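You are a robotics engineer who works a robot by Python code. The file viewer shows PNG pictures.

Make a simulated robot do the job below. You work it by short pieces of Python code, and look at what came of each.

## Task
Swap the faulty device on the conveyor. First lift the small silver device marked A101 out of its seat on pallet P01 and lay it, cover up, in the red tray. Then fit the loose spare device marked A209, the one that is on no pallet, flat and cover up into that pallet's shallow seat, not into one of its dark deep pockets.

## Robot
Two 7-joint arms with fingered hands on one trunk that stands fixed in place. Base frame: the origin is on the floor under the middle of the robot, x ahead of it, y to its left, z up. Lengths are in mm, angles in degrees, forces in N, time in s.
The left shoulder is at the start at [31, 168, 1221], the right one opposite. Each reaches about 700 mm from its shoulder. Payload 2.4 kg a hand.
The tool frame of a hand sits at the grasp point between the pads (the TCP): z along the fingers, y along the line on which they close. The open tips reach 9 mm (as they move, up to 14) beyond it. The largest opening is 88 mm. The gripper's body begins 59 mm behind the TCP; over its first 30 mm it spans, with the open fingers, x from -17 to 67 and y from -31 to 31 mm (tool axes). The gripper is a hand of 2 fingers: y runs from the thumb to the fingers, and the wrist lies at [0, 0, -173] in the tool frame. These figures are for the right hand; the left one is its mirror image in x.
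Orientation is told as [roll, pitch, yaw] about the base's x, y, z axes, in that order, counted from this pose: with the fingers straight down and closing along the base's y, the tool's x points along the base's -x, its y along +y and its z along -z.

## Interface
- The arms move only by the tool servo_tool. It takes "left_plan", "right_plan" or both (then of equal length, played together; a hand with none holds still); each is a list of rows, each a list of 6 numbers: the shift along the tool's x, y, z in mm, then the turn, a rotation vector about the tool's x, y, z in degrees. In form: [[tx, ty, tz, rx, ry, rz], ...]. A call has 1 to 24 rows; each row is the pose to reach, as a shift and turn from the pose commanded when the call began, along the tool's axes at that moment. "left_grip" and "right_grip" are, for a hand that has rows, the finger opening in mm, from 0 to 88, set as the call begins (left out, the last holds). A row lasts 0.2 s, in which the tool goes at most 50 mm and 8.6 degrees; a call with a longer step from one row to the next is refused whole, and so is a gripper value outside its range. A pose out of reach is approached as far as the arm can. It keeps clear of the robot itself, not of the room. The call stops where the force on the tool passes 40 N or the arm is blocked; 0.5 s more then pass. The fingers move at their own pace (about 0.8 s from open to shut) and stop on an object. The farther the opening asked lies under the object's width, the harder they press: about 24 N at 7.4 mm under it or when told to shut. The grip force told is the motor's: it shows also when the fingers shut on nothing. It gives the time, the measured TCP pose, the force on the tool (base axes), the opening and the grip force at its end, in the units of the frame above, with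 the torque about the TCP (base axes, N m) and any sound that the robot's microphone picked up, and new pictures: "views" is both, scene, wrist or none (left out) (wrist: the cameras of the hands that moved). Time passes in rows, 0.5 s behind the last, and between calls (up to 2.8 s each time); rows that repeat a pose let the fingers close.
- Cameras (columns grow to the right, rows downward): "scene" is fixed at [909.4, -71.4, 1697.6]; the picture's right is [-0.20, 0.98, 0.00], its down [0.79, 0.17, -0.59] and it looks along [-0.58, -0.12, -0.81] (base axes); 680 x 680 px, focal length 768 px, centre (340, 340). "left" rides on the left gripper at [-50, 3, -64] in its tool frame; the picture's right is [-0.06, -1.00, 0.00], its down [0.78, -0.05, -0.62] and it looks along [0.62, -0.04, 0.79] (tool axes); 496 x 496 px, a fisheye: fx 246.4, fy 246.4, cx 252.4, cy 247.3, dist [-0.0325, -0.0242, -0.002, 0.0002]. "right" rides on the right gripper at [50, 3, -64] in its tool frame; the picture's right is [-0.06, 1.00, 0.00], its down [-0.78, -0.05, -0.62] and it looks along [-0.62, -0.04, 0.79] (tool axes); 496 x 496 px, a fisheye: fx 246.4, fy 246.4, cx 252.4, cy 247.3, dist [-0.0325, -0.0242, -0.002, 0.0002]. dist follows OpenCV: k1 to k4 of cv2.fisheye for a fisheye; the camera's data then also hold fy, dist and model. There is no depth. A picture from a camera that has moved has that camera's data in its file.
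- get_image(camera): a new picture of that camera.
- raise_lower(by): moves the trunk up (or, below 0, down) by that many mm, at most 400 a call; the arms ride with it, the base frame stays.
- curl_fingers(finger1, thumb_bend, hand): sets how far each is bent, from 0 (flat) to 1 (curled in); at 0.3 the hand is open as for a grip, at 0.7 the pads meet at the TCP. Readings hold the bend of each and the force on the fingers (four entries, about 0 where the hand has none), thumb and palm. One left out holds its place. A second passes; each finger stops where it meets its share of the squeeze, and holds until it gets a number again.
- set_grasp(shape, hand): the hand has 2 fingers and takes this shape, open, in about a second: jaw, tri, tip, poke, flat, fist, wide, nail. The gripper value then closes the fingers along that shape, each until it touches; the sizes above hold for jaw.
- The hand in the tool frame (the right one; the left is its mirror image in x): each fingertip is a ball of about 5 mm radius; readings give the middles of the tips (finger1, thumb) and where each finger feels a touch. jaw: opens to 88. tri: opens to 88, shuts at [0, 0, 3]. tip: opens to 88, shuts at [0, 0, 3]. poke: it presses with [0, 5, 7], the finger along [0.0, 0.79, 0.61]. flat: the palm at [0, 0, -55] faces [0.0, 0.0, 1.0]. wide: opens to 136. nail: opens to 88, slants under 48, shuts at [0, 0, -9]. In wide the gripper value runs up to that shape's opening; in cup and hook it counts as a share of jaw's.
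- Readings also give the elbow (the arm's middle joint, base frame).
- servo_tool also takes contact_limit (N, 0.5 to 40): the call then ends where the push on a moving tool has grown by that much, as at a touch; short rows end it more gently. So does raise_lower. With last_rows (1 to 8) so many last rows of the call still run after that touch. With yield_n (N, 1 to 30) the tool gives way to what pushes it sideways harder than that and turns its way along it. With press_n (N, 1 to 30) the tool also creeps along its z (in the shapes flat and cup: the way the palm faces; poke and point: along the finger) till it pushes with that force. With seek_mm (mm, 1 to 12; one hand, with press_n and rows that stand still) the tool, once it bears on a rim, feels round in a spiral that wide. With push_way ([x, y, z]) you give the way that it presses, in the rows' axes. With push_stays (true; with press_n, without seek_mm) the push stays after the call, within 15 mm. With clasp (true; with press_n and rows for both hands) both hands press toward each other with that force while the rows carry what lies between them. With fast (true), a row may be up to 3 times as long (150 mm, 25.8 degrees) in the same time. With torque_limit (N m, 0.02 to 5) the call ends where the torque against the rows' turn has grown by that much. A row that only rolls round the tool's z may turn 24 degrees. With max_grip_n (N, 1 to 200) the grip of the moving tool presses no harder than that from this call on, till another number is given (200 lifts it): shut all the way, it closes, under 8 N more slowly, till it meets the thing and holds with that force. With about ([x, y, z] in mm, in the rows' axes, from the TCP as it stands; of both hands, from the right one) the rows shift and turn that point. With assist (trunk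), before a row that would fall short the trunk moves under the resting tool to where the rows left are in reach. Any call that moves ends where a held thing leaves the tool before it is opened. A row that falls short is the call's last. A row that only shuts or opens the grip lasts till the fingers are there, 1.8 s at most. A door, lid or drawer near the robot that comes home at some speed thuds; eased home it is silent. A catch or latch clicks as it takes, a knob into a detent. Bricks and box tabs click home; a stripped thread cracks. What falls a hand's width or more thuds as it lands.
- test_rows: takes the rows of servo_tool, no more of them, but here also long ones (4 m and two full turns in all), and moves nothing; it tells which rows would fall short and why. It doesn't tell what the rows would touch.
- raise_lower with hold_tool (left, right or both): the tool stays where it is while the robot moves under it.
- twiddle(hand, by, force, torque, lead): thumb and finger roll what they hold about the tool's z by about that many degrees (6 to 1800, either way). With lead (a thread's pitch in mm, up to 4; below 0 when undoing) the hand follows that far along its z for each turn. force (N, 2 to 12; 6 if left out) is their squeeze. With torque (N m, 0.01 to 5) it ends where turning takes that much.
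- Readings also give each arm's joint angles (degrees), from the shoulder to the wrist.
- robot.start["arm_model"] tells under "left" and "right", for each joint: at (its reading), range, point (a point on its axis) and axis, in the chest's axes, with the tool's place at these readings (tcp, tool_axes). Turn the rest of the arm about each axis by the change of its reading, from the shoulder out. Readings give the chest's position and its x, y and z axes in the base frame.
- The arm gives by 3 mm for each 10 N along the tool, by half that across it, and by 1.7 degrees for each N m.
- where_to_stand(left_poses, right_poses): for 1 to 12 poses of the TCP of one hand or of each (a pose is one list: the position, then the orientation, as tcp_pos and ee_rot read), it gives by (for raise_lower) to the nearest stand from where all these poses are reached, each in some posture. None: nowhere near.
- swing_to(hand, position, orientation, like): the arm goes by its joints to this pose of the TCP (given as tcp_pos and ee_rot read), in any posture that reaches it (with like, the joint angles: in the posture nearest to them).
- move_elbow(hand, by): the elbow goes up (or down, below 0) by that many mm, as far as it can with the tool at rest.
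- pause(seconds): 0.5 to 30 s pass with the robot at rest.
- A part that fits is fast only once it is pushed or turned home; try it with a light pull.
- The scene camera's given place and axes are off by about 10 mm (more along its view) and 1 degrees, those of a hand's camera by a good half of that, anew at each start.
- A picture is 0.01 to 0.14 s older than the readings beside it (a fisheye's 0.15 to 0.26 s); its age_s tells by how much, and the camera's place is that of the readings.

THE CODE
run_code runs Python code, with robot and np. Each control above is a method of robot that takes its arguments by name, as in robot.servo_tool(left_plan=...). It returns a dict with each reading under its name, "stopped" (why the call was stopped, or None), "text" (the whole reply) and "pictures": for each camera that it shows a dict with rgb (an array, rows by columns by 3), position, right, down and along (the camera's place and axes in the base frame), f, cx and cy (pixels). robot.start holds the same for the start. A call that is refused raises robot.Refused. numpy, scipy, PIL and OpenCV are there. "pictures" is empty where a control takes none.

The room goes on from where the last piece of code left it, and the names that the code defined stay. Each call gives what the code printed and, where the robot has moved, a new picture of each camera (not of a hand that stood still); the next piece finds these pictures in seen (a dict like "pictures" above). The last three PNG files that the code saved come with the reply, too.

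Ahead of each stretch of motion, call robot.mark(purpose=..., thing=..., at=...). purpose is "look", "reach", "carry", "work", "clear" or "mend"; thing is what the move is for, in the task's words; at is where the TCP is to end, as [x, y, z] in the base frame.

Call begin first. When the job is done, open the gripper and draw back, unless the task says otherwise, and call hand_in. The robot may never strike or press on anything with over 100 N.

Request:
begin()

```text
The code runs in /workdir/runs/start0.
clock: 0.0
left_tcp_pos: [358.1, 2.1, 1231.0]
left_ee_rot: [0.2, 0.1, 0.0]
left_ft_force: [-0.7, -0.2, 0.2]
left_moment: [0.02, 0.02, 0.01]
left_gripper_width: 87.8
left_grip_force: 0.1
left_shape: jaw
left_bend: [0.3, 0.3]
left_finger forces: [0.0, 0.0, 0.1, 0.1, 0.0, 0.1]
left_fingertips: [[0.0, 49.2, 2.9], [0.2, -50.3, 3.3]]
left_joint angles: [105.9, 16.1, -67.8, 90.2, -75.8, 115.2, -10.2]
left_elbow: [288.2, 215.3, 1295.8]
right_tcp_pos: [352.0, -350.5, 1232.9]
right_ee_rot: [0.1, -0.1, 0.0]
right_ft_force: [0.3, 0.8, -0.5]
right_moment: [0.01, 0.0, -0.02]
right_gripper_width: 88.0
right_grip_force: 0.0
right_shape: jaw
right_bend: [0.3, 0.3]
right_finger forces: [0.1, 0.0, 0.0, 0.1, 0.0, 0.1]
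right_fingertips: [[0.0, 48.6, 3.9], [0.0, -49.2, 2.8]]
right_joint angles: [131.1, 68.4, -100.5, 89.2, 104.2, -115.4, -67.3]
right_elbow: [130.2, -407.8, 1296.2]
trunk travel left (down, up): [-450.0, 400.0]
chest position: [16.1, -2.1, 1222.8]
chest axes: [[0.9989, -0.0001, -0.0479], [0.0002, 1.0, 0.0014], [0.0479, -0.0014, 0.9989]]
at 0 s; pictures: scene, right, left
```

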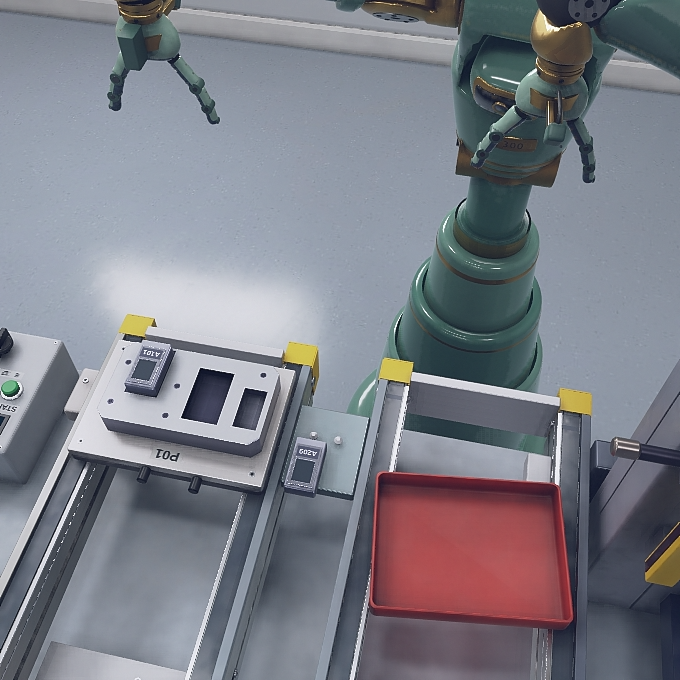

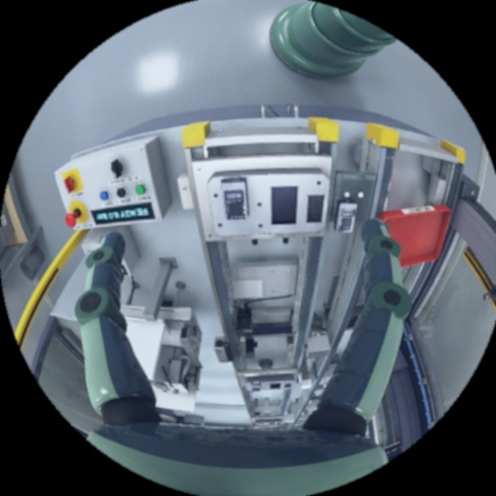

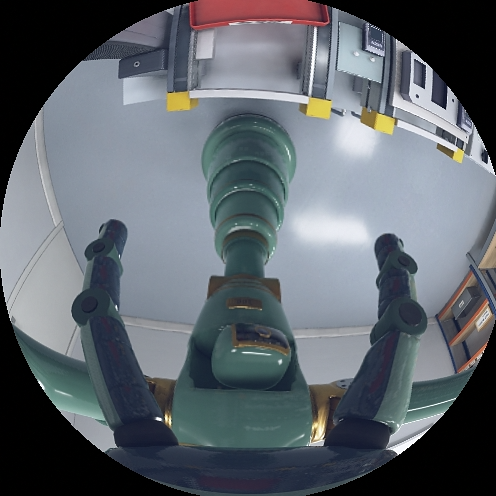

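```python
from PIL import Image
import cv2
S=robot.start
print(S.keys())
for k,p in S['pictures'].items():
    print(k,{a:(b if a!='rgb' else b.shape) for a,b in p.items()})
print(S['arm_model'])
def crop(img,box,s,name):
    im=Image.fromarray(img).crop(box); im=im.resize((im.width*s,im.height*s),Image.BICUBIC); im.save(name)
P0=S['pictures']
crop(P0['scene']['rgb'],(60,300,380,520),4,'a.png')
crop(P0['right']['rgb'],(180,130,400,270),6,'b.png')
crop(P0['left']['rgb'],(300,0,496,170),5,'c.png')
```

```text
dict_keys(['stopped', 'text', 'clock', 'left_tcp_pos', 'left_ee_rot', 'left_ft_force', 'left_moment', 'left_gripper_width', 'left_grip_force', 'left_shape', 'left_bend', 'left_finger forces', 'left_fingertips', 'left_joint angles', 'left_elbow', 'right_tcp_pos', 'right_ee_rot', 'right_ft_force', 'right_moment', 'right_gripper_width', 'right_grip_force', 'right_shape', 'right_bend', 'right_finger forces', 'right_fingertips', 'right_joint angles', 'right_elbow', 'trunk travel left (down, up)', 'chest position', 'chest axes', 'pictures', 'arm_model'])
scene {'position': array([ 909.4,  -71.4, 1697.6]), 'right': array([-0.2047,  0.9788,  0.    ]), 'down': array([ 0.7899,  0.1652, -0.5906]), 'along': array([-0.5781, -0.1209, -0.807 ]), 'f': 768.2, 'cx': 340.0, 'cy': 340.0, 'age_s': 0.017, 'rgb': (680, 680, 3)}
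right {'position': array([ 301.6, -346.9, 1297.2]), 'right': array([ 6.130e-02,  9.981e-01, -3.000e-04]), 'down': array([ 0.7847, -0.048 ,  0.6181]), 'along': array([ 0.6169, -0.0382, -0.7861]), 'f': 246.4, 'cx': 252.4, 'cy': 247.3, 'fy': 246.4, 'dist': array([-0.0325, -0.0242, -0.002 ,  0.0002]), 'model': 'fisheye', 'age_s': 0.2, 'rgb': (496, 496, 3)}
left {'position': array([ 408.6,    5. , 1293. ]), 'right': array([ 0.0632, -0.998 , -0.0017]), 'down': array([-0.7835, -0.0505,  0.6194]), 'along': array([-0.6182, -0.0378, -0.7851]), 'f': 246.4, 'cx': 252.4, 'cy': 247.3, 'fy': 246.4, 'dist': array([-0.0325, -0.0242, -0.002 ,  0.0002]), 'model': 'fisheye', 'age_s': 0.208, 'rgb': (496, 496, 3)}
{'left': {'at': [105.92, 16.11, -67.8, 90.23, -75.82, 115.18, -10.17], 'range': [[-66.0, 170.0], [-23.0, 147.0], [-147.0, 147.0], [2.0, 144.0], [-164.0, 164.0], [-115.0, 115.0], [-172.0, 172.0]], 'point': [[16.0, 105.4, 0.1], [16.0, 169.5, 0.0], [90.9, 192.0, 21.6], [269.5, 220.2, 84.0], [305.9, 156.6, 126.0], [329.3, 5.6, 199.7], [332.1, 5.5, 144.8]], 'axis': [[-0.0001, -1.0, 0.0014], [-0.2774, 0.0013, 0.9608], [-0.9231, -0.2777, -0.2661], [0.3575, -0.3642, -0.86], [-0.1382, 0.89, -0.4344], [0.9831, 0.1766, 0.049], [-0.0501, 0.0017, 0.9987]], 'slides': [False, False, False, False, False, False, False], 'tcp': [338.0, 5.3, 26.9], 'tool_axes': [[-0.9987, 0.0, -0.0501], [0.0001, 1.0, -0.0017], [0.0501, -0.0017, -0.9987]]}, 'right': {'at': [131.1, 68.42, -100.48, 89.23, 104.2, -115.41, -67.3], 'range': [[-66.0, 170.0], [-23.0, 147.0], [-147.0, 147.0], [2.0, 144.0], [-164.0, 164.0], [-115.0, 115.0], [-172.0, 172.0]], 'point': [[16.0, -102.1, 0.4], [16.0, -166.1, 0.5], [38.4, -241.5, 20.3], [112.8, -407.6, 79.3], [184.9, -405.3, 123.3], [322.5, -345.9, 203.0], [325.2, -346.1, 148.1]], 'axis':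 [[-0.0001, -1.0, 0.0014], [0.6599, -0.0011, -0.7513], [0.2763, -0.9296, 0.244], [-0.5219, 0.0681, 0.8503], [0.8107, 0.3498, 0.4695], [0.3853, -0.9225, 0.022], [0.0504, -0.0027, -0.9987]], 'slides': [False, False, False, False, False, False, False], 'tcp': [331.2, -346.4, 30.1], 'tool_axes': [[-0.9987, 0.0, -0.0504], [0.0001, 1.0, -0.0027], [0.0504, -0.0027, -0.9987]]}}
at 0 s; pictures: a.png, b.png, c.png
```

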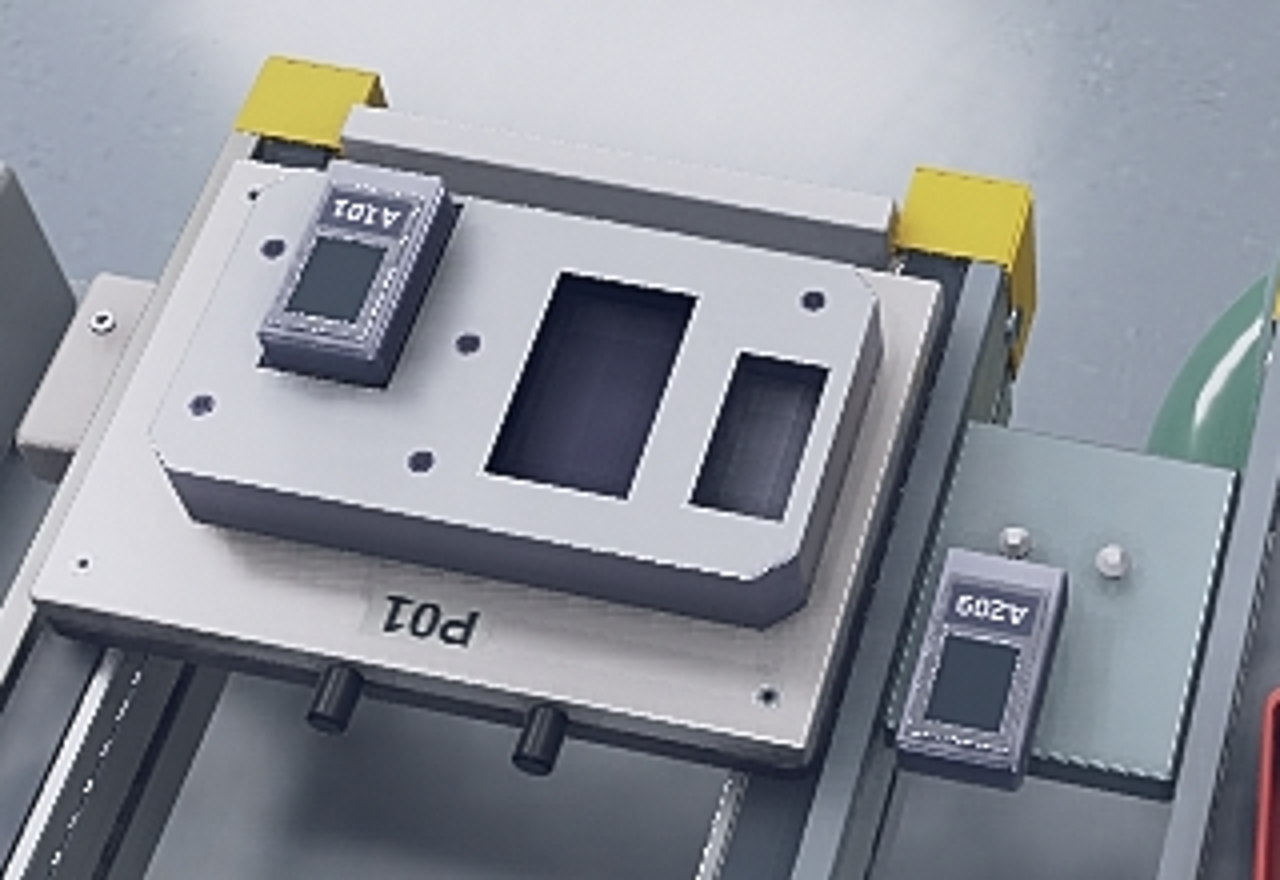

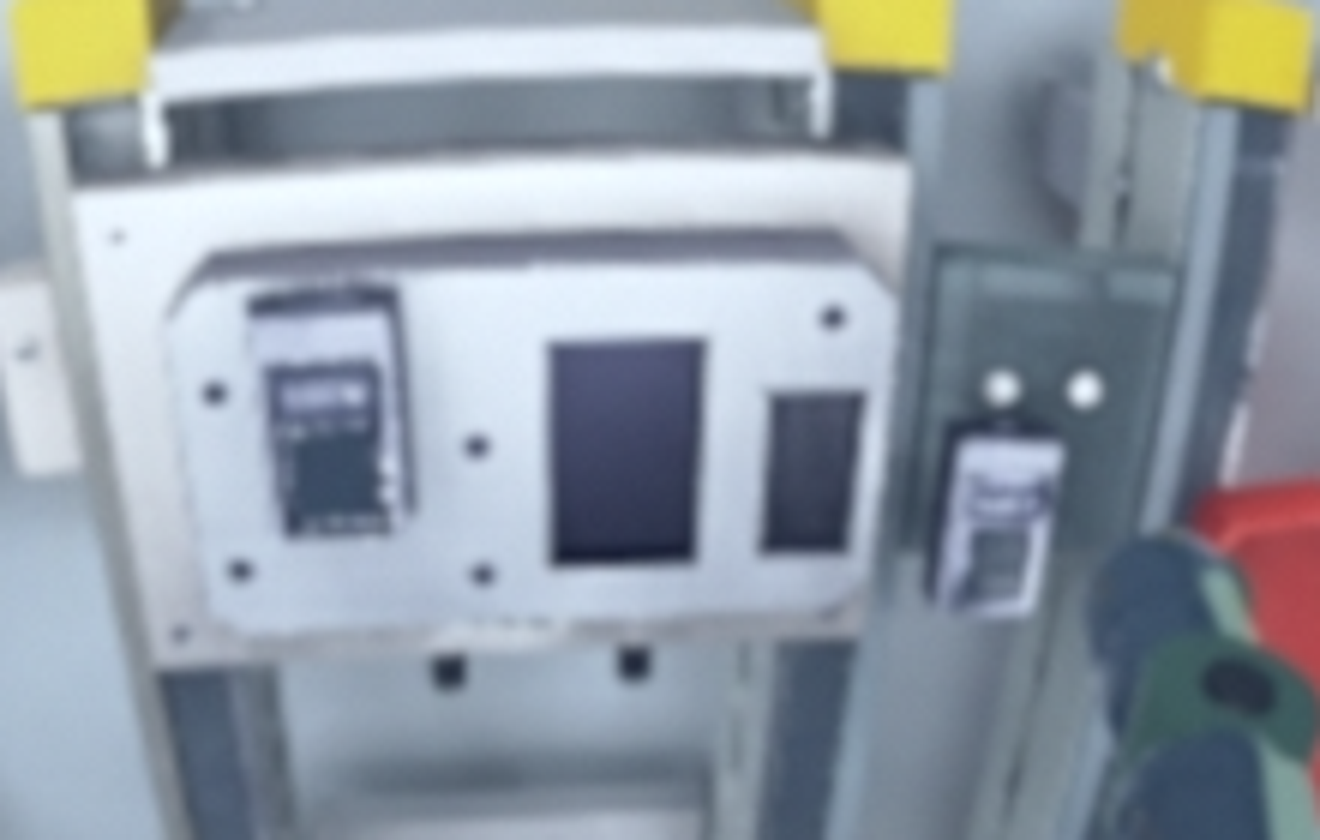

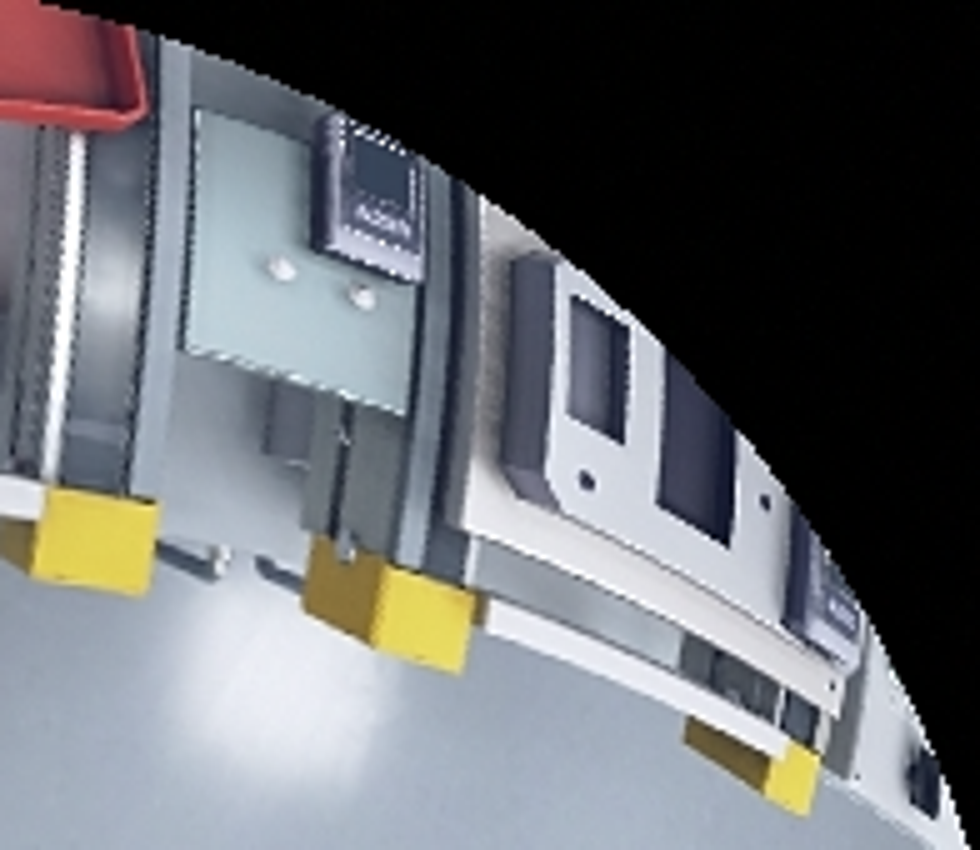

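```python
def ray(c,uv):
    u,v=uv
    if c.get('model')=='fisheye':
        K=np.array([[c['f'],0,c['cx']],[0,c['fy'],c['cy']],[0,0,1.]])
        x=(u-c['cx'])/c['f']; y=(v-c['cy'])/c['fy']
        rd=np.hypot(x,y); th=rd; k=c['dist']
        for _ in range(30):
            th=rd/(1+k[0]*th**2+k[1]*th**4+k[2]*th**6+k[3]*th**8)
        d=np.array([x/max(rd,1e-9)*np.sin(th),y/max(rd,1e-9)*np.sin(th),np.cos(th)])
    else:
        d=np.array([(u-c['cx'])/c['f'],(v-c['cy'])/c['f'],1.])
    w=d[0]*np.array(c['right'])+d[1]*np.array(c['down'])+d[2]*np.array(c['along'])
    return np.array(c['position'],float),w/np.linalg.norm(w)
def proj(c,P):
    q=np.array(P,float)-c['position']
    x,y,z=q@c['right'],q@c['down'],q@c['along']
    if c.get('model')=='fisheye':
        r=np.hypot(x,y); th=np.arctan2(r,z); k=c['dist']
        td=th*(1+k[0]*th**2+k[1]*th**4+k[2]*th**6+k[3]*th**8)
        return np.array([c['cx']+c['f']*td*x/r,c['cy']+c['fy']*td*y/r])
    return np.array([c['cx']+c['f']*x/z,c['cy']+c['f']*y/z])
def tri(obs):
    A=np.zeros((3,3));b=np.zeros(3);R=[]
    for c,uv in obs:
        o,d=ray(c,uv);M=np.eye(3)-np.outer(d,d);A+=M;b+=M@o;R.append((o,M))
    p=np.linalg.solve(A,b)
    return p.round(1),[round(float(np.linalg.norm(M@(p-o))),1) for o,M in R]
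def onz(c,uv,z):
    o,d=ray(c,uv);return (o+d*(z-o[2])/d[2]).round(1)
sc,rc,lc=P0['scene'],P0['right'],P0['left']
A=lambda x,y:(60+x/4-.5,300+y/4-.5)
B=lambda x,y:(180+x/6-.5,130+y/6-.5)
C=lambda x,y:(300+x/5-.5,y/5-.5)
F={'h1':[(sc,A(273,248)),(rc,B(214,393))],
'h2':[(sc,A(202,405)),(rc,B(240,571))],
'h3':[(sc,A(468,343)),(rc,B(476,446)),(lc,C(765,500))],
'h4':[(sc,A(421,461)),(rc,B(483,574))],
'h5':[(sc,A(813,300)),(rc,B(833,318)),(lc,C(587,481))],
'bolt1':[(sc,A(1015,540)),(rc,B(1001,386)),(lc,C(362,296))],
'bolt2':[(sc,A(1112,560)),(rc,B(1085,388)),(lc,C(283,267))],
'pk1':[(sc,A(562,272)),(rc,B(549,343)),(lc,C(729,547))],
'pk2':[(sc,A(698,296)),(rc,B(706,339)),(lc,C(659,505))],
'pk3':[(sc,A(628,498)),(rc,B(696,563))],
'pk4':[(sc,A(484,471)),(rc,B(552,566))],
'A101disp':[(sc,A(338,279)),(rc,B(333,478))],
'A209disp':[(sc,A(974,682)),(rc,B(997,560)),(lc,C(385,172))],
'A209lab':[(sc,A(992,607)),(rc,B(1005,495)),(lc,C(383,220))],
}
for k,o in F.items():
    print(k,tri(o),tri(o[:2])[0], tri(o[1:])[0] if len(o)>2 else '')
```

```text
h1 (array([ 462.1, -415.6,  960.2]), [1.9, 1.9]) [ 462.1 -415.6  960.2] 
h2 (array([ 516.7, -416. ,  959.8]), [1.8, 1.8]) [ 516.7 -416.   959.8] 
h3 (array([ 487. , -347.2,  955.9]), [7.8, 3.1, 9.5]) [ 481.8 -349.6  960.7] [ 493.7 -349.   944.1]
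h4 (array([ 521.5, -349.6,  960.5]), [1.6, 1.6]) [ 521.5 -349.6  960.5] 
h5 (array([ 452. , -254.3,  955.8]), [7.7, 2.0, 8.9]) [ 447.9 -257.7  961.5] [ 457.  -252.9  945.5]
bolt1 (array([ 493.4, -185.8,  912.5]), [8.1, 3.0, 10.0]) [ 488.9 -190.6  917.2] [ 500.4 -183.1  898.9]
bolt2 (array([ 493.9, -156.8,  912.6]), [8.0, 3.2, 10.1]) [ 489.4 -162.   916.8] [ 500.9 -153.3  898.9]
pk1 (array([ 457.6, -328.1,  955.7]), [7.8, 2.2, 8.9]) [ 453.3 -330.4  961.5] [ 462.8 -328.4  945.1]
pk2 (array([ 457.5, -287.6,  956.3]), [7.2, 2.2, 8.4]) [ 453.4 -290.3  961.4] [ 462.4 -287.2  946.4]
pk3 (array([ 520.9, -290.6,  960.2]), [1.0, 1.0]) [ 520.9 -290.6  960.2] 
pk4 (array([ 520.5, -331.2,  960. ]), [2.1, 2.1]) [ 520.5 -331.2  960. ] 
A101disp (array([ 479.3, -385.5,  978.3]), [1.8, 1.8]) [ 479.3 -385.5  978.3] 
A209disp (array([ 547.2, -184.8,  928.8]), [7.4, 3.8, 9.8]) [ 542.  -189.3  931.3] [ 555.5 -182.4  916.1]
A209lab (array([ 524.1, -185. ,  928. ]), [8.2, 4.0, 10.7]) [ 518.6 -190.   931.3] [ 532.6 -182.5  913.9]
at 0 s; pictures: none, as the robot has not moved
```

```python
crop(sc['rgb'],(110,330,190,410),12,'a.png')
crop(sc['rgb'],(270,420,350,500),12,'b.png')
crop(sc['rgb'],(340,440,620,660),4,'c.png')
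for uv in [(330,163),(444,177),(372,364),(257,342)]: print('A101',onz(sc,A(*uv),978))
for uv in [(463,205),(386,390),(257,367)]: print('seat',onz(sc,A(*uv),960.5))
for uv in [(947,548),(1066,567),(1020,766),(895,742)]: print('A209',onz(sc,A(*uv),931))
for uv in [(377,473),(562,484),(573,624),(370,607)]: print('tray',onz(sc,uv,945))
print(tri([(sc,(377,473)),(rc,B(1195,505))]))
print(tri([(sc,(377,473)),(lc,C(140,110))]))
```

```text
A101 [ 441.3 -404.   978. ]
A101 [ 439.3 -370.   978. ]
A101 [ 504.3 -368.3  978. ]
A101 [ 503.9 -402.1  978. ]
seat [ 436.4 -368.4  960.5]
seat [ 501.8 -368.6  960.5]
seat [ 502.  -407.   960.5]
A209 [ 502.9 -207.   931. ]
A209 [ 502.  -172.7  931. ]
A209 [ 563.9 -171.8  931. ]
A209 [ 564.  -206.6  931. ]
tray [ 535.9 -108.8  945. ]
tray [508.2  86.8 945. ]
tray [653.8 102.6 945. ]
tray [677.8 -90.2 945. ]
(array([ 526.7, -112.7,  922.3]), [3.4, 3.4])
(array([ 537.6, -100.2,  942.2]), [9.1, 9.1])
at 0 s; pictures: a.png, b.png, c.png
```

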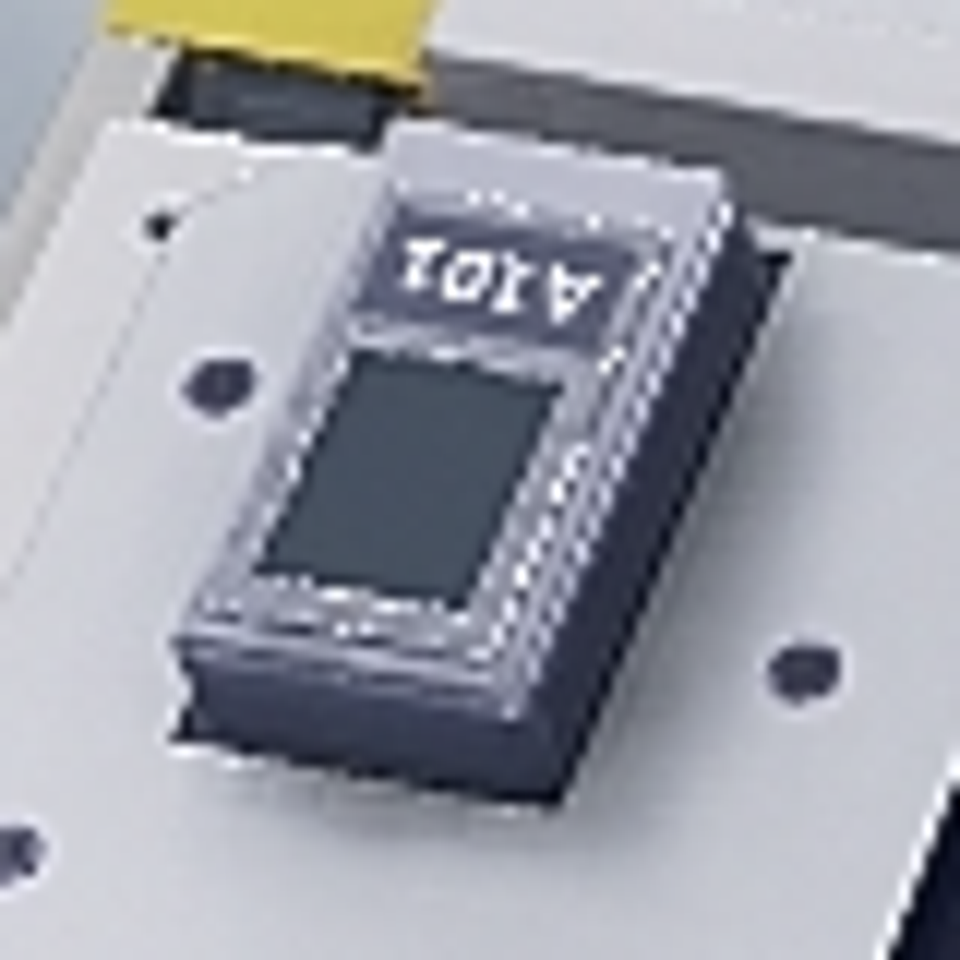

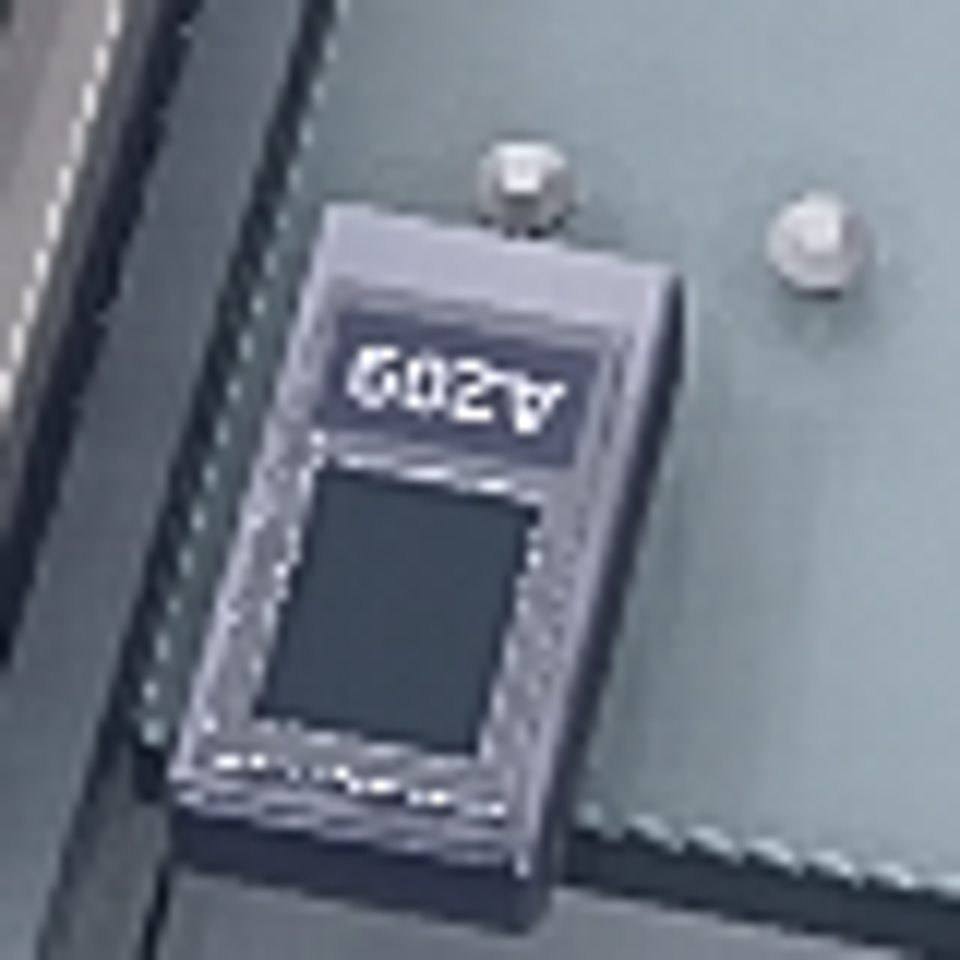

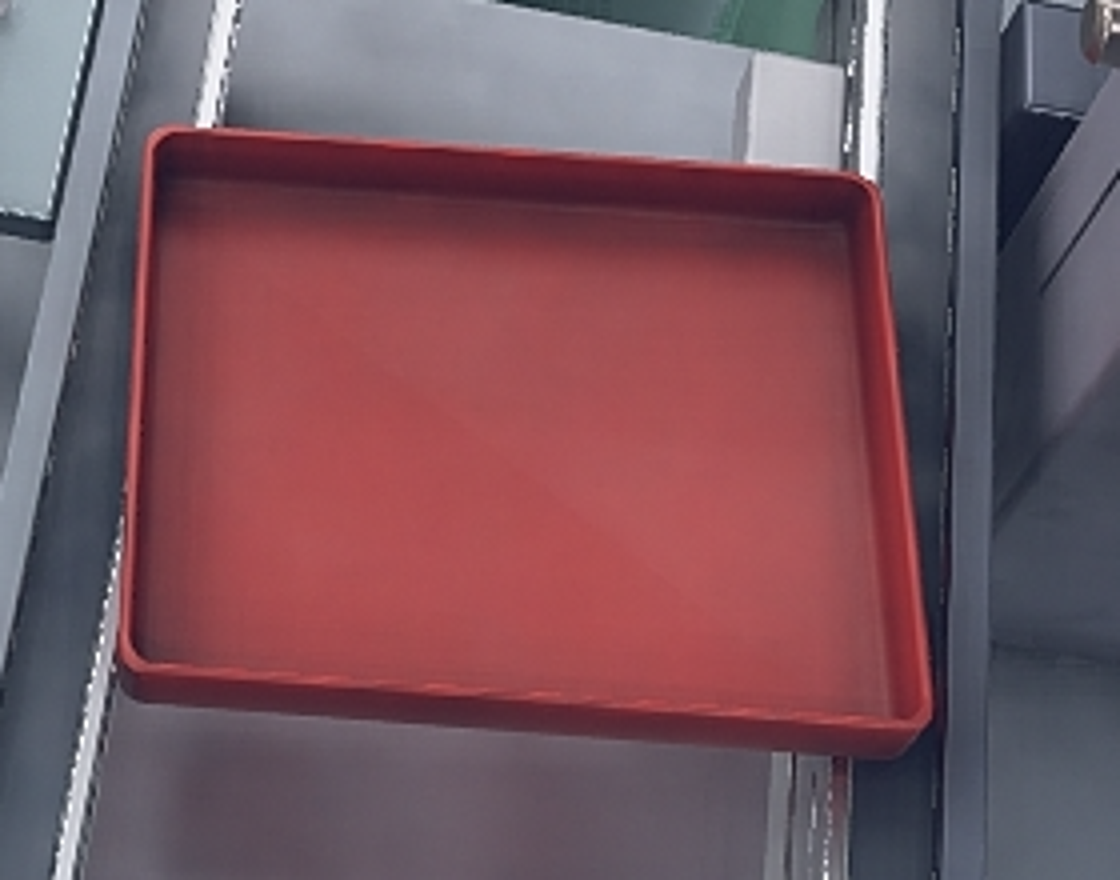

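```python
from scipy.spatial.transform import Rotation as Rot
R0=np.diag([-1.,1,-1])
def RM(rpy): return Rot.from_euler('xyz',rpy,degrees=True).as_matrix()@R0
st={'p':np.array(S['right_tcp_pos'],float),'R':RM(S['right_ee_rot'])}
def row(p,R,p0=None,Rr=None):
    p0=st['p'] if p0 is None else p0; Rr=st['R'] if Rr is None else Rr
    return list(Rr.T@(np.array(p,float)-p0))+list(Rot.from_matrix(Rr.T@R).as_rotvec(degrees=True))
print(robot.where_to_stand(right_poses=[[472,-386,968,0,0,0],[472,-386,1060,0,0,0],[575,-25,915,0,0,0],[575,-25,1020,0,0,0],[533,-189,922,0,0,0]]))
r=robot.test_rows(right_plan=[row(p,RM([0,0,0])) for p in [(470,-386,1080),(472,-386,968),(472,-386,1020),(575,-25,1020),(575,-25,915),(575,-25,1000),(533,-189,1000),(533,-189,922),(533,-189,1020),(472,-386,1020),(472,-386,968)]])
print(r['text'] if isinstance(r,dict) and 'text' in r else r)
```

```text
{'stopped': None, 'text': 'by: None', 'by': None, 'pictures': {}}
right hand would fall short: row 4, 5, 6, 7 (row 4: the arm is stretched; short by 82.0 mm and 0.0 degrees; another posture of the arm reaches the last pose; with assist the robot looks for a place from which the rows are in reach)
right fingertips at the last pose, as now bent (base frame): [[470.0, -336.0, 965.0], [470.0, -434.0, 966.0]]
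at 0 s; pictures: scene
```

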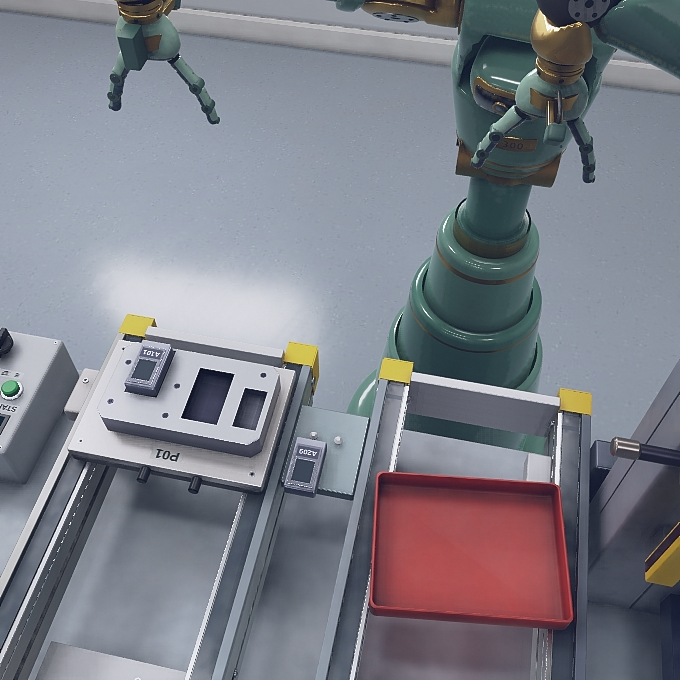

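```python
def wts(ps): return robot.where_to_stand(right_poses=ps)['by']
for pit in (0,-5,-10,-15,-20,-25,-30):
    print(pit,'A101',wts([[472,-386,968,0,pit,0],[472,-386,1020,0,pit,0]]),
      'A209',wts([[533,-189,922,0,pit,0],[533,-189,1010,0,pit,0]]),
      'tray',wts([[575,-45,915,0,pit,0],[575,-45,990,0,pit,0]]),
      'trayyaw',wts([[575,-45,915,0,pit,15],[575,-45,990,0,pit,15]]),
      'trayyaw90',wts([[560,-35,915,0,pit,90],[560,-35,990,0,pit,90]]),
      )
```

```text
0 A101 -100.0 A209 -100.0 tray None trayyaw None trayyaw90 None
-5 A101 -100.0 A209 -100.0 tray None trayyaw None trayyaw90 None
-10 A101 -100.0 A209 -100.0 tray None trayyaw None trayyaw90 None
-15 A101 -100.0 A209 -100.0 tray None trayyaw None trayyaw90 None
-20 A101 -100.0 A209 -100.0 tray -200.0 trayyaw -200.0 trayyaw90 None
-25 A101 -100.0 A209 -100.0 tray -200.0 trayyaw -200.0 trayyaw90 None
-30 A101 -100.0 A209 -100.0 tray -200.0 trayyaw -200.0 trayyaw90 None
at 0 s; pictures: scene
```

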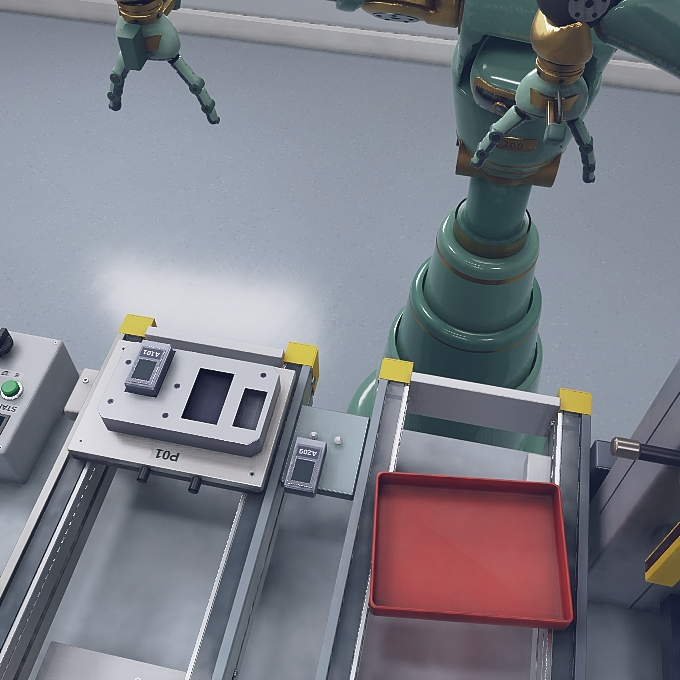

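```python
from scipy.optimize import least_squares
AM=S['arm_model']['right']
CH=np.array(S['chest axes']).T; CP=np.array(S['chest position'])
def fk(q,dz=0):
    R=np.eye(3);t=np.zeros(3);pts=[]
    for i in range(7):
        a=np.array(AM['axis'][i]);p=np.array(AM['point'][i])
        pts.append(R@p+t)
        Ri=Rot.from_rotvec(a/np.linalg.norm(a)*np.radians(q[i]-AM['at'][i])).as_matrix()
        t=R@(p-Ri@p)+t;R=R@Ri
    P=CH@(R@np.array(AM['tcp'])+t)+CP+[0,0,dz]
    return P,CH@R@np.array(AM['tool_axes']).T,[CH@x+CP+[0,0,dz] for x in pts]
print(fk(AM['at'])[:2])
lo=np.array(AM['range'])[:,0];hi=np.array(AM['range'])[:,1]
def ik(p,rpy,dz,q0=None):
    q0=np.array(AM['at']) if q0 is None else q0
    Rt=RM(rpy)
    def f(q):
        P,R,_=fk(q,dz)
        return np.r_[P-p,3*Rot.from_matrix(Rt.T@R).as_rotvec(degrees=True),0.003*(q-q0)]
    s=least_squares(f,np.clip(q0,lo+1,hi-1),bounds=(lo,hi))
    return s.x.round(0),round(float(np.linalg.norm(s.fun[:6])),1),fk(s.x,dz)[2][3].round()
for dz in (-100,-150,-200):
  for pit in (0,-15,-20,-25):
    print(dz,pit)
    for nm,p,yw in [('A101',(472,-386,968),0),('A101up',(472,-386,1030),0),('A209',(533,-189,922),0),('A209up',(533,-189,1010),0),('tray',(570,-45,915),8),('trayup',(565,-45,990),8)]:
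        print('   ',nm,*ik(np.array(p),[0,pit,yw],dz))
```

```text
(array([ 348.30819, -348.57526, 1236.51745]), array([[-1.00001559e+00,  1.70560000e-04,  2.50629000e-03],
       [ 1.70430000e-04,  1.00000377e+00, -1.30686000e-03],
       [-2.50683000e-03, -1.30182000e-03, -1.00001937e+00]]))
-100 0
    A101 [ 102.   51. -105.   52.  100.  -88.  -90.] 0.0 [ 222. -361. 1147.]
    A101up [ 109.   48. -104.   48.   99.  -96.  -91.] 0.0 [ 225. -353. 1173.]
    A209 [  94.   23. -103.   45.  100.  -83.  -69.] 0.0 [ 291. -251. 1123.]
    A209up [ 103.   22. -101.   42.  102.  -93.  -71.] 0.0 [ 289. -246. 1166.]
    tray [  90.   -7. -103.   12.  102.  -80.  -79.] 21.1 [ 297. -108. 1105.]
    trayup [ 98.  -7. -99.  12. 100. -89. -79.] 18.0 [ 296. -107. 1143.]
-100 -15
    A101 [ 105.   63. -106.   73.   95.  -72.  -81.] 0.0 [ 177. -397. 1146.]
    A101up [ 112.   61. -104.   70.   95.  -81.  -82.] 0.0 [ 178. -393. 1167.]
    A209 [  96.   35. -103.   70.   88.  -68.  -54.] 0.0 [ 268. -303. 1129.]
    A209up [ 105.   35. -101.   69.   93.  -78.  -56.] 0.0 [ 264. -302. 1170.]
    tray [  92.    5. -103.   39.   93.  -68.  -63.] 0.0 [ 304. -165. 1114.]
    trayup [ 101.    7. -101.   43.   95.  -76.  -62.] 0.0 [ 302. -175. 1155.]
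-100 -20
    A101 [ 106.   66. -107.   78.   92.  -67.  -78.] 0.0 [ 163. -406. 1144.]
    A101up [ 113.   65. -104.   76.   94.  -76.  -80.] 0.0 [ 164. -402. 1163.]
    A209 [  96.   38. -103.   76.   82.  -64.  -49.] 0.0 [ 261. -315. 1128.]
    A209up [ 106.   38. -101.   75.   88.  -74.  -52.] 0.0 [ 256. -315. 1169.]
    tray [  93.   10. -103.   50.   87.  -63.  -55.] 0.0 [ 303. -188. 1116.]
    trayup [ 101.   12. -101.   54.   90.  -71.  -55.] 0.0 [ 300. -197. 1157.]
-100 -25
    A101 [ 106.   70. -108.   83.   89.  -61.  -76.] 0.0 [ 150. -413. 1142.]
    A101up [ 113.   68. -105.   81.   91.  -71.  -78.] 0.0 [ 150. -410. 1159.]
    A209 [  95.   41. -103.   81.   75.  -61.  -44.] 0.0 [ 254. -325. 1125.]
    A209up [ 105.   41. -101.   81.   83.  -70.  -48.] 0.0 [ 249. -326. 1166.]
    tray [  92.   14. -103.   58.   80.  -59.  -48.] 0.0 [ 301. -206. 1116.]
    trayup [ 101.   15. -100.   62.   85.  -67.  -49.] 0.0 [ 298. -214. 1156.]
-150 0
    A101 [ 108.   49. -105.   49.   99.  -94.  -91.] 0.0 [ 224. -355. 1118.]
    A101up [ 114.   44. -104.   40.   99. -103.  -95.] 0.0 [ 233. -337. 1145.]
    A209 [  99.   23. -102.   45.  101.  -88.  -69.] 0.0 [ 290. -251. 1098.]
    A209up [ 108.   18. -101.   34.  103.  -99.  -75.] 0.0 [ 289. -228. 1138.]
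    tray [  95.   -7. -102.   12.  102.  -85.  -79.] 20.5 [ 297. -108. 1080.]
    trayup [102.  -7. -81.  12.  84. -95. -79.] 22.3 [ 293. -108. 1118.]
-150 -15
    A101 [ 111.   62. -104.   71.   95.  -80.  -82.] 0.0 [ 177. -394. 1113.]
    A101up [ 117.   58. -102.   65.   96.  -89.  -84.] 0.0 [ 184. -385. 1136.]
    A209 [ 101.   36. -102.   70.   91.  -74.  -55.] 0.0 [ 265. -304. 1103.]
    A209up [ 111.   33. -100.   65.   96.  -84.  -59.] 0.0 [ 263. -294. 1143.]
    tray [  98.    6. -101.   40.   95.  -73.  -63.] 0.0 [ 303. -168. 1091.]
    trayup [ 105.    5. -100.   38.   98.  -81.  -65.] 0.0 [ 298. -164. 1129.]
-150 -20
    A101 [ 111.   66. -105.   77.   93.  -74.  -79.] 0.0 [ 163. -403. 1110.]
    A101up [ 118.   62. -102.   71.   95.  -84.  -82.] 0.0 [ 170. -395. 1131.]
    A209 [ 101.   39. -102.   77.   86.  -69.  -50.] 0.0 [ 258. -316. 1102.]
    A209up [ 111.   37. -100.   72.   92.  -79.  -55.] 0.0 [ 255. -308. 1141.]
    tray [  98.   11. -101.   51.   90.  -69.  -56.] 0.0 [ 302. -191. 1093.]
    trayup [106.  10. -99.  50.  94. -76. -58.] 0.0 [ 297. -190. 1131.]
-150 -25
    A101 [ 112.   69. -105.   82.   91.  -69.  -77.] 0.0 [ 150. -411. 1106.]
    A101up [ 118.   66. -102.   77.   93.  -79.  -79.] 0.0 [ 156. -404. 1125.]
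    A209 [ 101.   41. -102.   82.   80.  -66.  -46.] 0.0 [ 251. -327. 1099.]
    A209up [ 111.   40. -100.   78.   88.  -75.  -51.] 0.0 [ 248. -320. 1139.]
    tray [  98.   14. -101.   59.   84.  -64.  -49.] 0.0 [ 300. -209. 1093.]
    trayup [106.  14. -99.  59.  89. -72. -52.] 0.0 [ 294. -209. 1131.]
-200 0
    A101 [ 113.   45. -104.   42.   99. -101.  -94.] 0.0 [ 230. -342. 1089.]
    A101up [ 117.   30. -106.   12.   98. -109. -110.] 0.1 [ 260. -282. 1116.]
    A209 [ 104.   22. -101.   41.  102.  -94.  -71.] 0.0 [ 289. -243. 1071.]
    A209up [ 111.    8.  -94.   12.   95. -107.  -86.] 2.5 [ 291. -179. 1106.]
    tray [100.  -7. -93.  12.  95. -91. -79.] 23.1 [ 295. -108. 1055.]
    trayup [106.  -7. -73.  12.  77. -99. -79.] 29.8 [ 288. -109. 1092.]
-200 -15
    A101 [ 116.   59. -103.   67.   96.  -87.  -83.] 0.0 [ 182. -387. 1081.]
    A101up [ 122.   54. -101.   57.   97.  -95.  -87.] 0.0 [ 193. -370. 1108.]
    A209 [ 107.   35. -101.   68.   94.  -79.  -57.] 0.0 [ 264. -300. 1076.]
    A209up [115.  30. -99.  58.  98. -90. -63.] 0.0 [ 262. -279. 1115.]
    tray [ 103.    4. -100.   37.   97.  -79.  -65.] 0.0 [ 300. -161. 1065.]
    trayup [110.  -2. -99.  24. 101. -88. -72.] 0.0 [ 291. -134. 1098.]
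-200 -20
    A101 [ 117.   63. -103.   73.   94.  -82.  -81.] 0.0 [ 168. -397. 1076.]
    A101up [ 123.   58. -100.   64.   96.  -91.  -84.] 0.0 [ 179. -383. 1102.]
    A209 [ 107.   38. -101.   75.   89.  -75.  -53.] 0.0 [ 256. -313. 1074.]
    A209up [116.  34. -99.  66.  95. -85. -59.] 0.0 [ 254. -296. 1113.]
    tray [ 103.   10. -100.   49.   93.  -74.  -58.] 0.0 [ 299. -188. 1068.]
    trayup [111.   7. -98.  42.  98. -82. -63.] 0.0 [ 291. -173. 1104.]
-200 -25
    A101 [ 117.   67. -103.   78.   93.  -77.  -79.] 0.0 [ 154. -406. 1071.]
    A101up [ 123.   62. -100.   70.   94.  -86.  -82.] 0.0 [ 165. -394. 1095.]
    A209 [ 107.   41. -101.   81.   84.  -71.  -48.] 0.0 [ 249. -325. 1072.]
    A209up [116.  37. -98.  73.  92. -81. -55.] 0.0 [ 247. -310. 1111.]
    tray [ 103.   14. -100.   58.   88.  -69.  -52.] 0.0 [ 297. -207. 1068.]
    trayup [111.  12. -98.  53.  93. -77. -56.] 0.0 [ 289. -197. 1105.]
at 0 s; pictures: none, as the robot has not moved
```

```python
LOG=[]
def keep(name,r=None,cams=('right','scene')):
    d={'name':name}
    for c in cams:
        g=robot.get_image(camera=c)
        d[c]=g['pictures'][c]
        if 'right_tcp_pos' in g: r=g
    if r is not None:
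        d['p']=np.array(r['right_tcp_pos']);d['rpy']=np.array(r['right_ee_rot']);d['tips']=r.get('right_fingertips');d['w']=r.get('right_gripper_width')
    LOG.append(d);return d
LOG.append({'name':'start','right':rc,'scene':sc,'p':np.array(S['right_tcp_pos']),'rpy':np.array(S['right_ee_rot']),'tips':S['right_fingertips'],'w':88})
def show(r):
    print({k:r.get(k) for k in ['stopped','clock','right_tcp_pos','right_ee_rot','right_ft_force','right_moment','right_gripper_width','right_grip_force','right_fingertips','right_finger forces','right_joint angles','chest position']})
    for k in r:
        if 'sound' in k or 'touch' in k: print(k,r[k])
from scipy.spatial.transform import Slerp
from scipy.interpolate import PchipInterpolator
def path(wps,rpy=None,step=35,astep=6,n=None):
    pts=np.array([st['p']]+[np.array(w,float) for w in wps])
    R1=st['R'] if rpy is None else RM(rpy)
    s=np.r_[0,np.cumsum(np.maximum(np.linalg.norm(np.diff(pts,axis=0),axis=1),1e-3))]
    ang=np.degrees(Rot.from_matrix(st['R'].T@R1).magnitude())
    if n is None: n=max(2,int(np.ceil(1.3*max(s[-1]/step,ang/astep))))
    f=PchipInterpolator(s/s[-1],pts)
    sl=Slerp([0,1],Rot.from_matrix([st['R'],R1]))
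    t=np.arange(1,n+1)/n; u=0.5*t+0.5*(3*t**2-2*t**3); u=np.clip(u,0,1)
    return [row(f(x),sl(x).as_matrix()) for x in u],pts[-1],R1
def go(wps,rpy=None,grip=None,step=35,astep=6,n=None,hold=0,**kw):
    rows,p,R=path(wps,rpy,step,astep,n)
    rows=rows+[rows[-1]]*hold
    if grip is not None: kw['right_grip']=grip
    r=robot.servo_tool(right_plan=rows,**kw)
    if r['stopped'] is None: st['p'],st['R']=p,R
    else: st['p'],st['R']=np.array(r['right_tcp_pos'],float),RM(r['right_ee_rot'])
    show(r);return r
robot.mark(purpose='reach',thing='device A101',at=[462,-386,1040])
r=robot.raise_lower(by=-100);show(r);print(r['text'])
st['p'],st['R']=np.array(r['right_tcp_pos'],float),RM(r['right_ee_rot'])
keep('low',r)
rows,_,_=path([(462,-386,1040)],[0,-15,0])
t=robot.test_rows(right_plan=rows);print(t['text'])
```

```text
{'stopped': None, 'clock': 1.8, 'right_tcp_pos': [351.3, -349.3, 1134.6], 'right_ee_rot': [0.1, 0.0, 0.0], 'right_ft_force': [-0.1, -0.2, -0.6], 'right_moment': [0.03, 0.0, 0.01], 'right_gripper_width': 88.0, 'right_grip_force': 0.1, 'right_fingertips': [[0.0, 48.6, 3.9], [0.6, -50.3, 2.9]], 'right_finger forces': [0.1, 0.0, 0.1, 0.0, 0.0, 0.0], 'right_joint angles': [137.6, 69.8, -103.9, 91.7, 105.8, -115.5, -66.3], 'chest position': [25.7, -1.7, 1120.9]}
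clock: 1.8
left_tcp_pos: [357.5, 1.5, 1130.7]
left_ee_rot: [0.2, 0.1, 0.0]
left_ft_force: [0.0, -0.8, -1.3]
left_moment: [0.0, -0.01, 0.0]
left_gripper_width: 87.8
left_grip_force: 0.1
left_shape: jaw
left_bend: [0.3, 0.3]
left_finger forces: [0.1, 0.1, 0.0, 0.1, 0.0, 0.0]
left_fingertips: [[0.0, 49.2, 2.9], [0.2, -50.3, 3.3]]
left_joint angles: [108.8, 16.6, -67.5, 92.7, -74.2, 115.0, -7.7]
left_elbow: [296.0, 218.5, 1192.6]
right_tcp_pos: [351.3, -349.3, 1134.6]
right_ee_rot: [0.1, 0.0, 0.0]
right_ft_force: [-0.1, -0.2, -0.6]
right_moment: [0.03, 0.0, 0.01]
right_gripper_width: 88.0
right_grip_force: 0.1
right_shape: jaw
right_bend: [0.3, 0.3]
right_finger forces: [0.1, 0.0, 0.1, 0.0, 0.0, 0.0]
right_fingertips: [[0.0, 48.6, 3.9], [0.6, -50.3, 2.9]]
right_joint angles: [137.6, 69.8, -103.9, 91.7, 105.8, -115.5, -66.3]
right_elbow: [133.2, -409.5, 1195.3]
trunk travel left (down, up): [-350.0, 500.0]
chest position: [25.7, -1.7, 1120.9]
chest axes: [[0.9959, 0.0001, -0.0901], [0.0, 1.0, 0.0013], [0.0901, -0.0013, 0.9959]]
every row is in reach
right fingertips at the last pose, as now bent (base frame): [[462.0, -336.0, 1036.0], [462.0, -435.0, 1037.0]]
at 2 s; pictures: scene, right, left
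```

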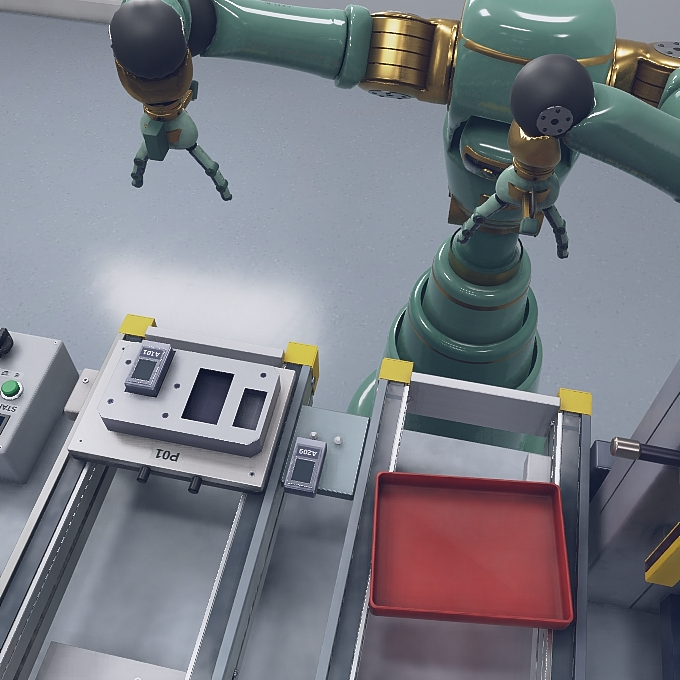

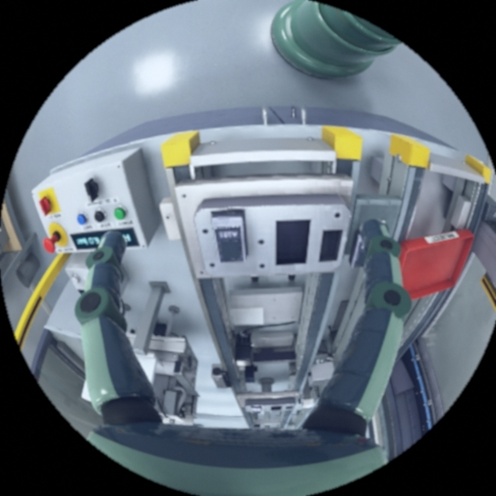

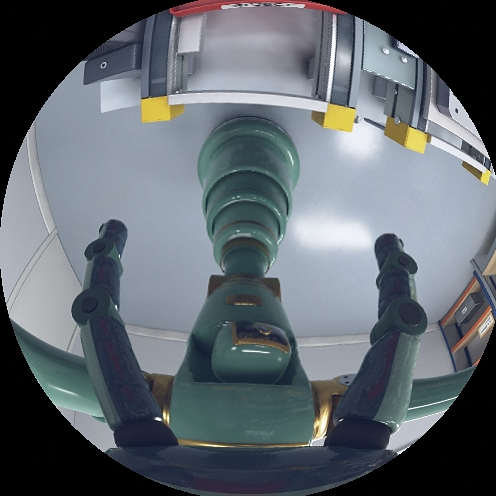

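```python
robot.mark(purpose='reach',thing='device A101',at=[457,-386,1028])
r=go([(425,-378,1085),(457,-386,1028)],[0,-15,0],grip=58)
d=keep('hov1',r)
crop(d['right']['rgb'],(120,40,400,300),4,'a.png')
crop(d['scene']['rgb'],(60,230,300,470),4,'b.png')
print(d['p'],d['rpy'])
```

```text
{'stopped': None, 'clock': 4.2, 'right_tcp_pos': [454.9, -385.0, 1029.3], 'right_ee_rot': [-0.1, -14.9, 0.1], 'right_ft_force': [-0.7, 0.2, 0.5], 'right_moment': [-0.02, -0.01, -0.01], 'right_gripper_width': 57.9, 'right_grip_force': 0.2, 'right_fingertips': [[-0.1, 34.4, 4.9], [-0.6, -34.1, 4.2]], 'right_finger forces': [0.0, 0.1, 0.0, 0.1, 0.0, 0.1], 'right_joint angles': [119.5, 68.0, -107.4, 81.1, 94.7, -82.1, -77.8], 'chest position': [26.2, -0.9, 1121.3]}
[ 454.9 -385.  1029.3] [ -0.1 -14.9   0.1]
at 4 s; pictures: scene, right, a.png, b.png
```

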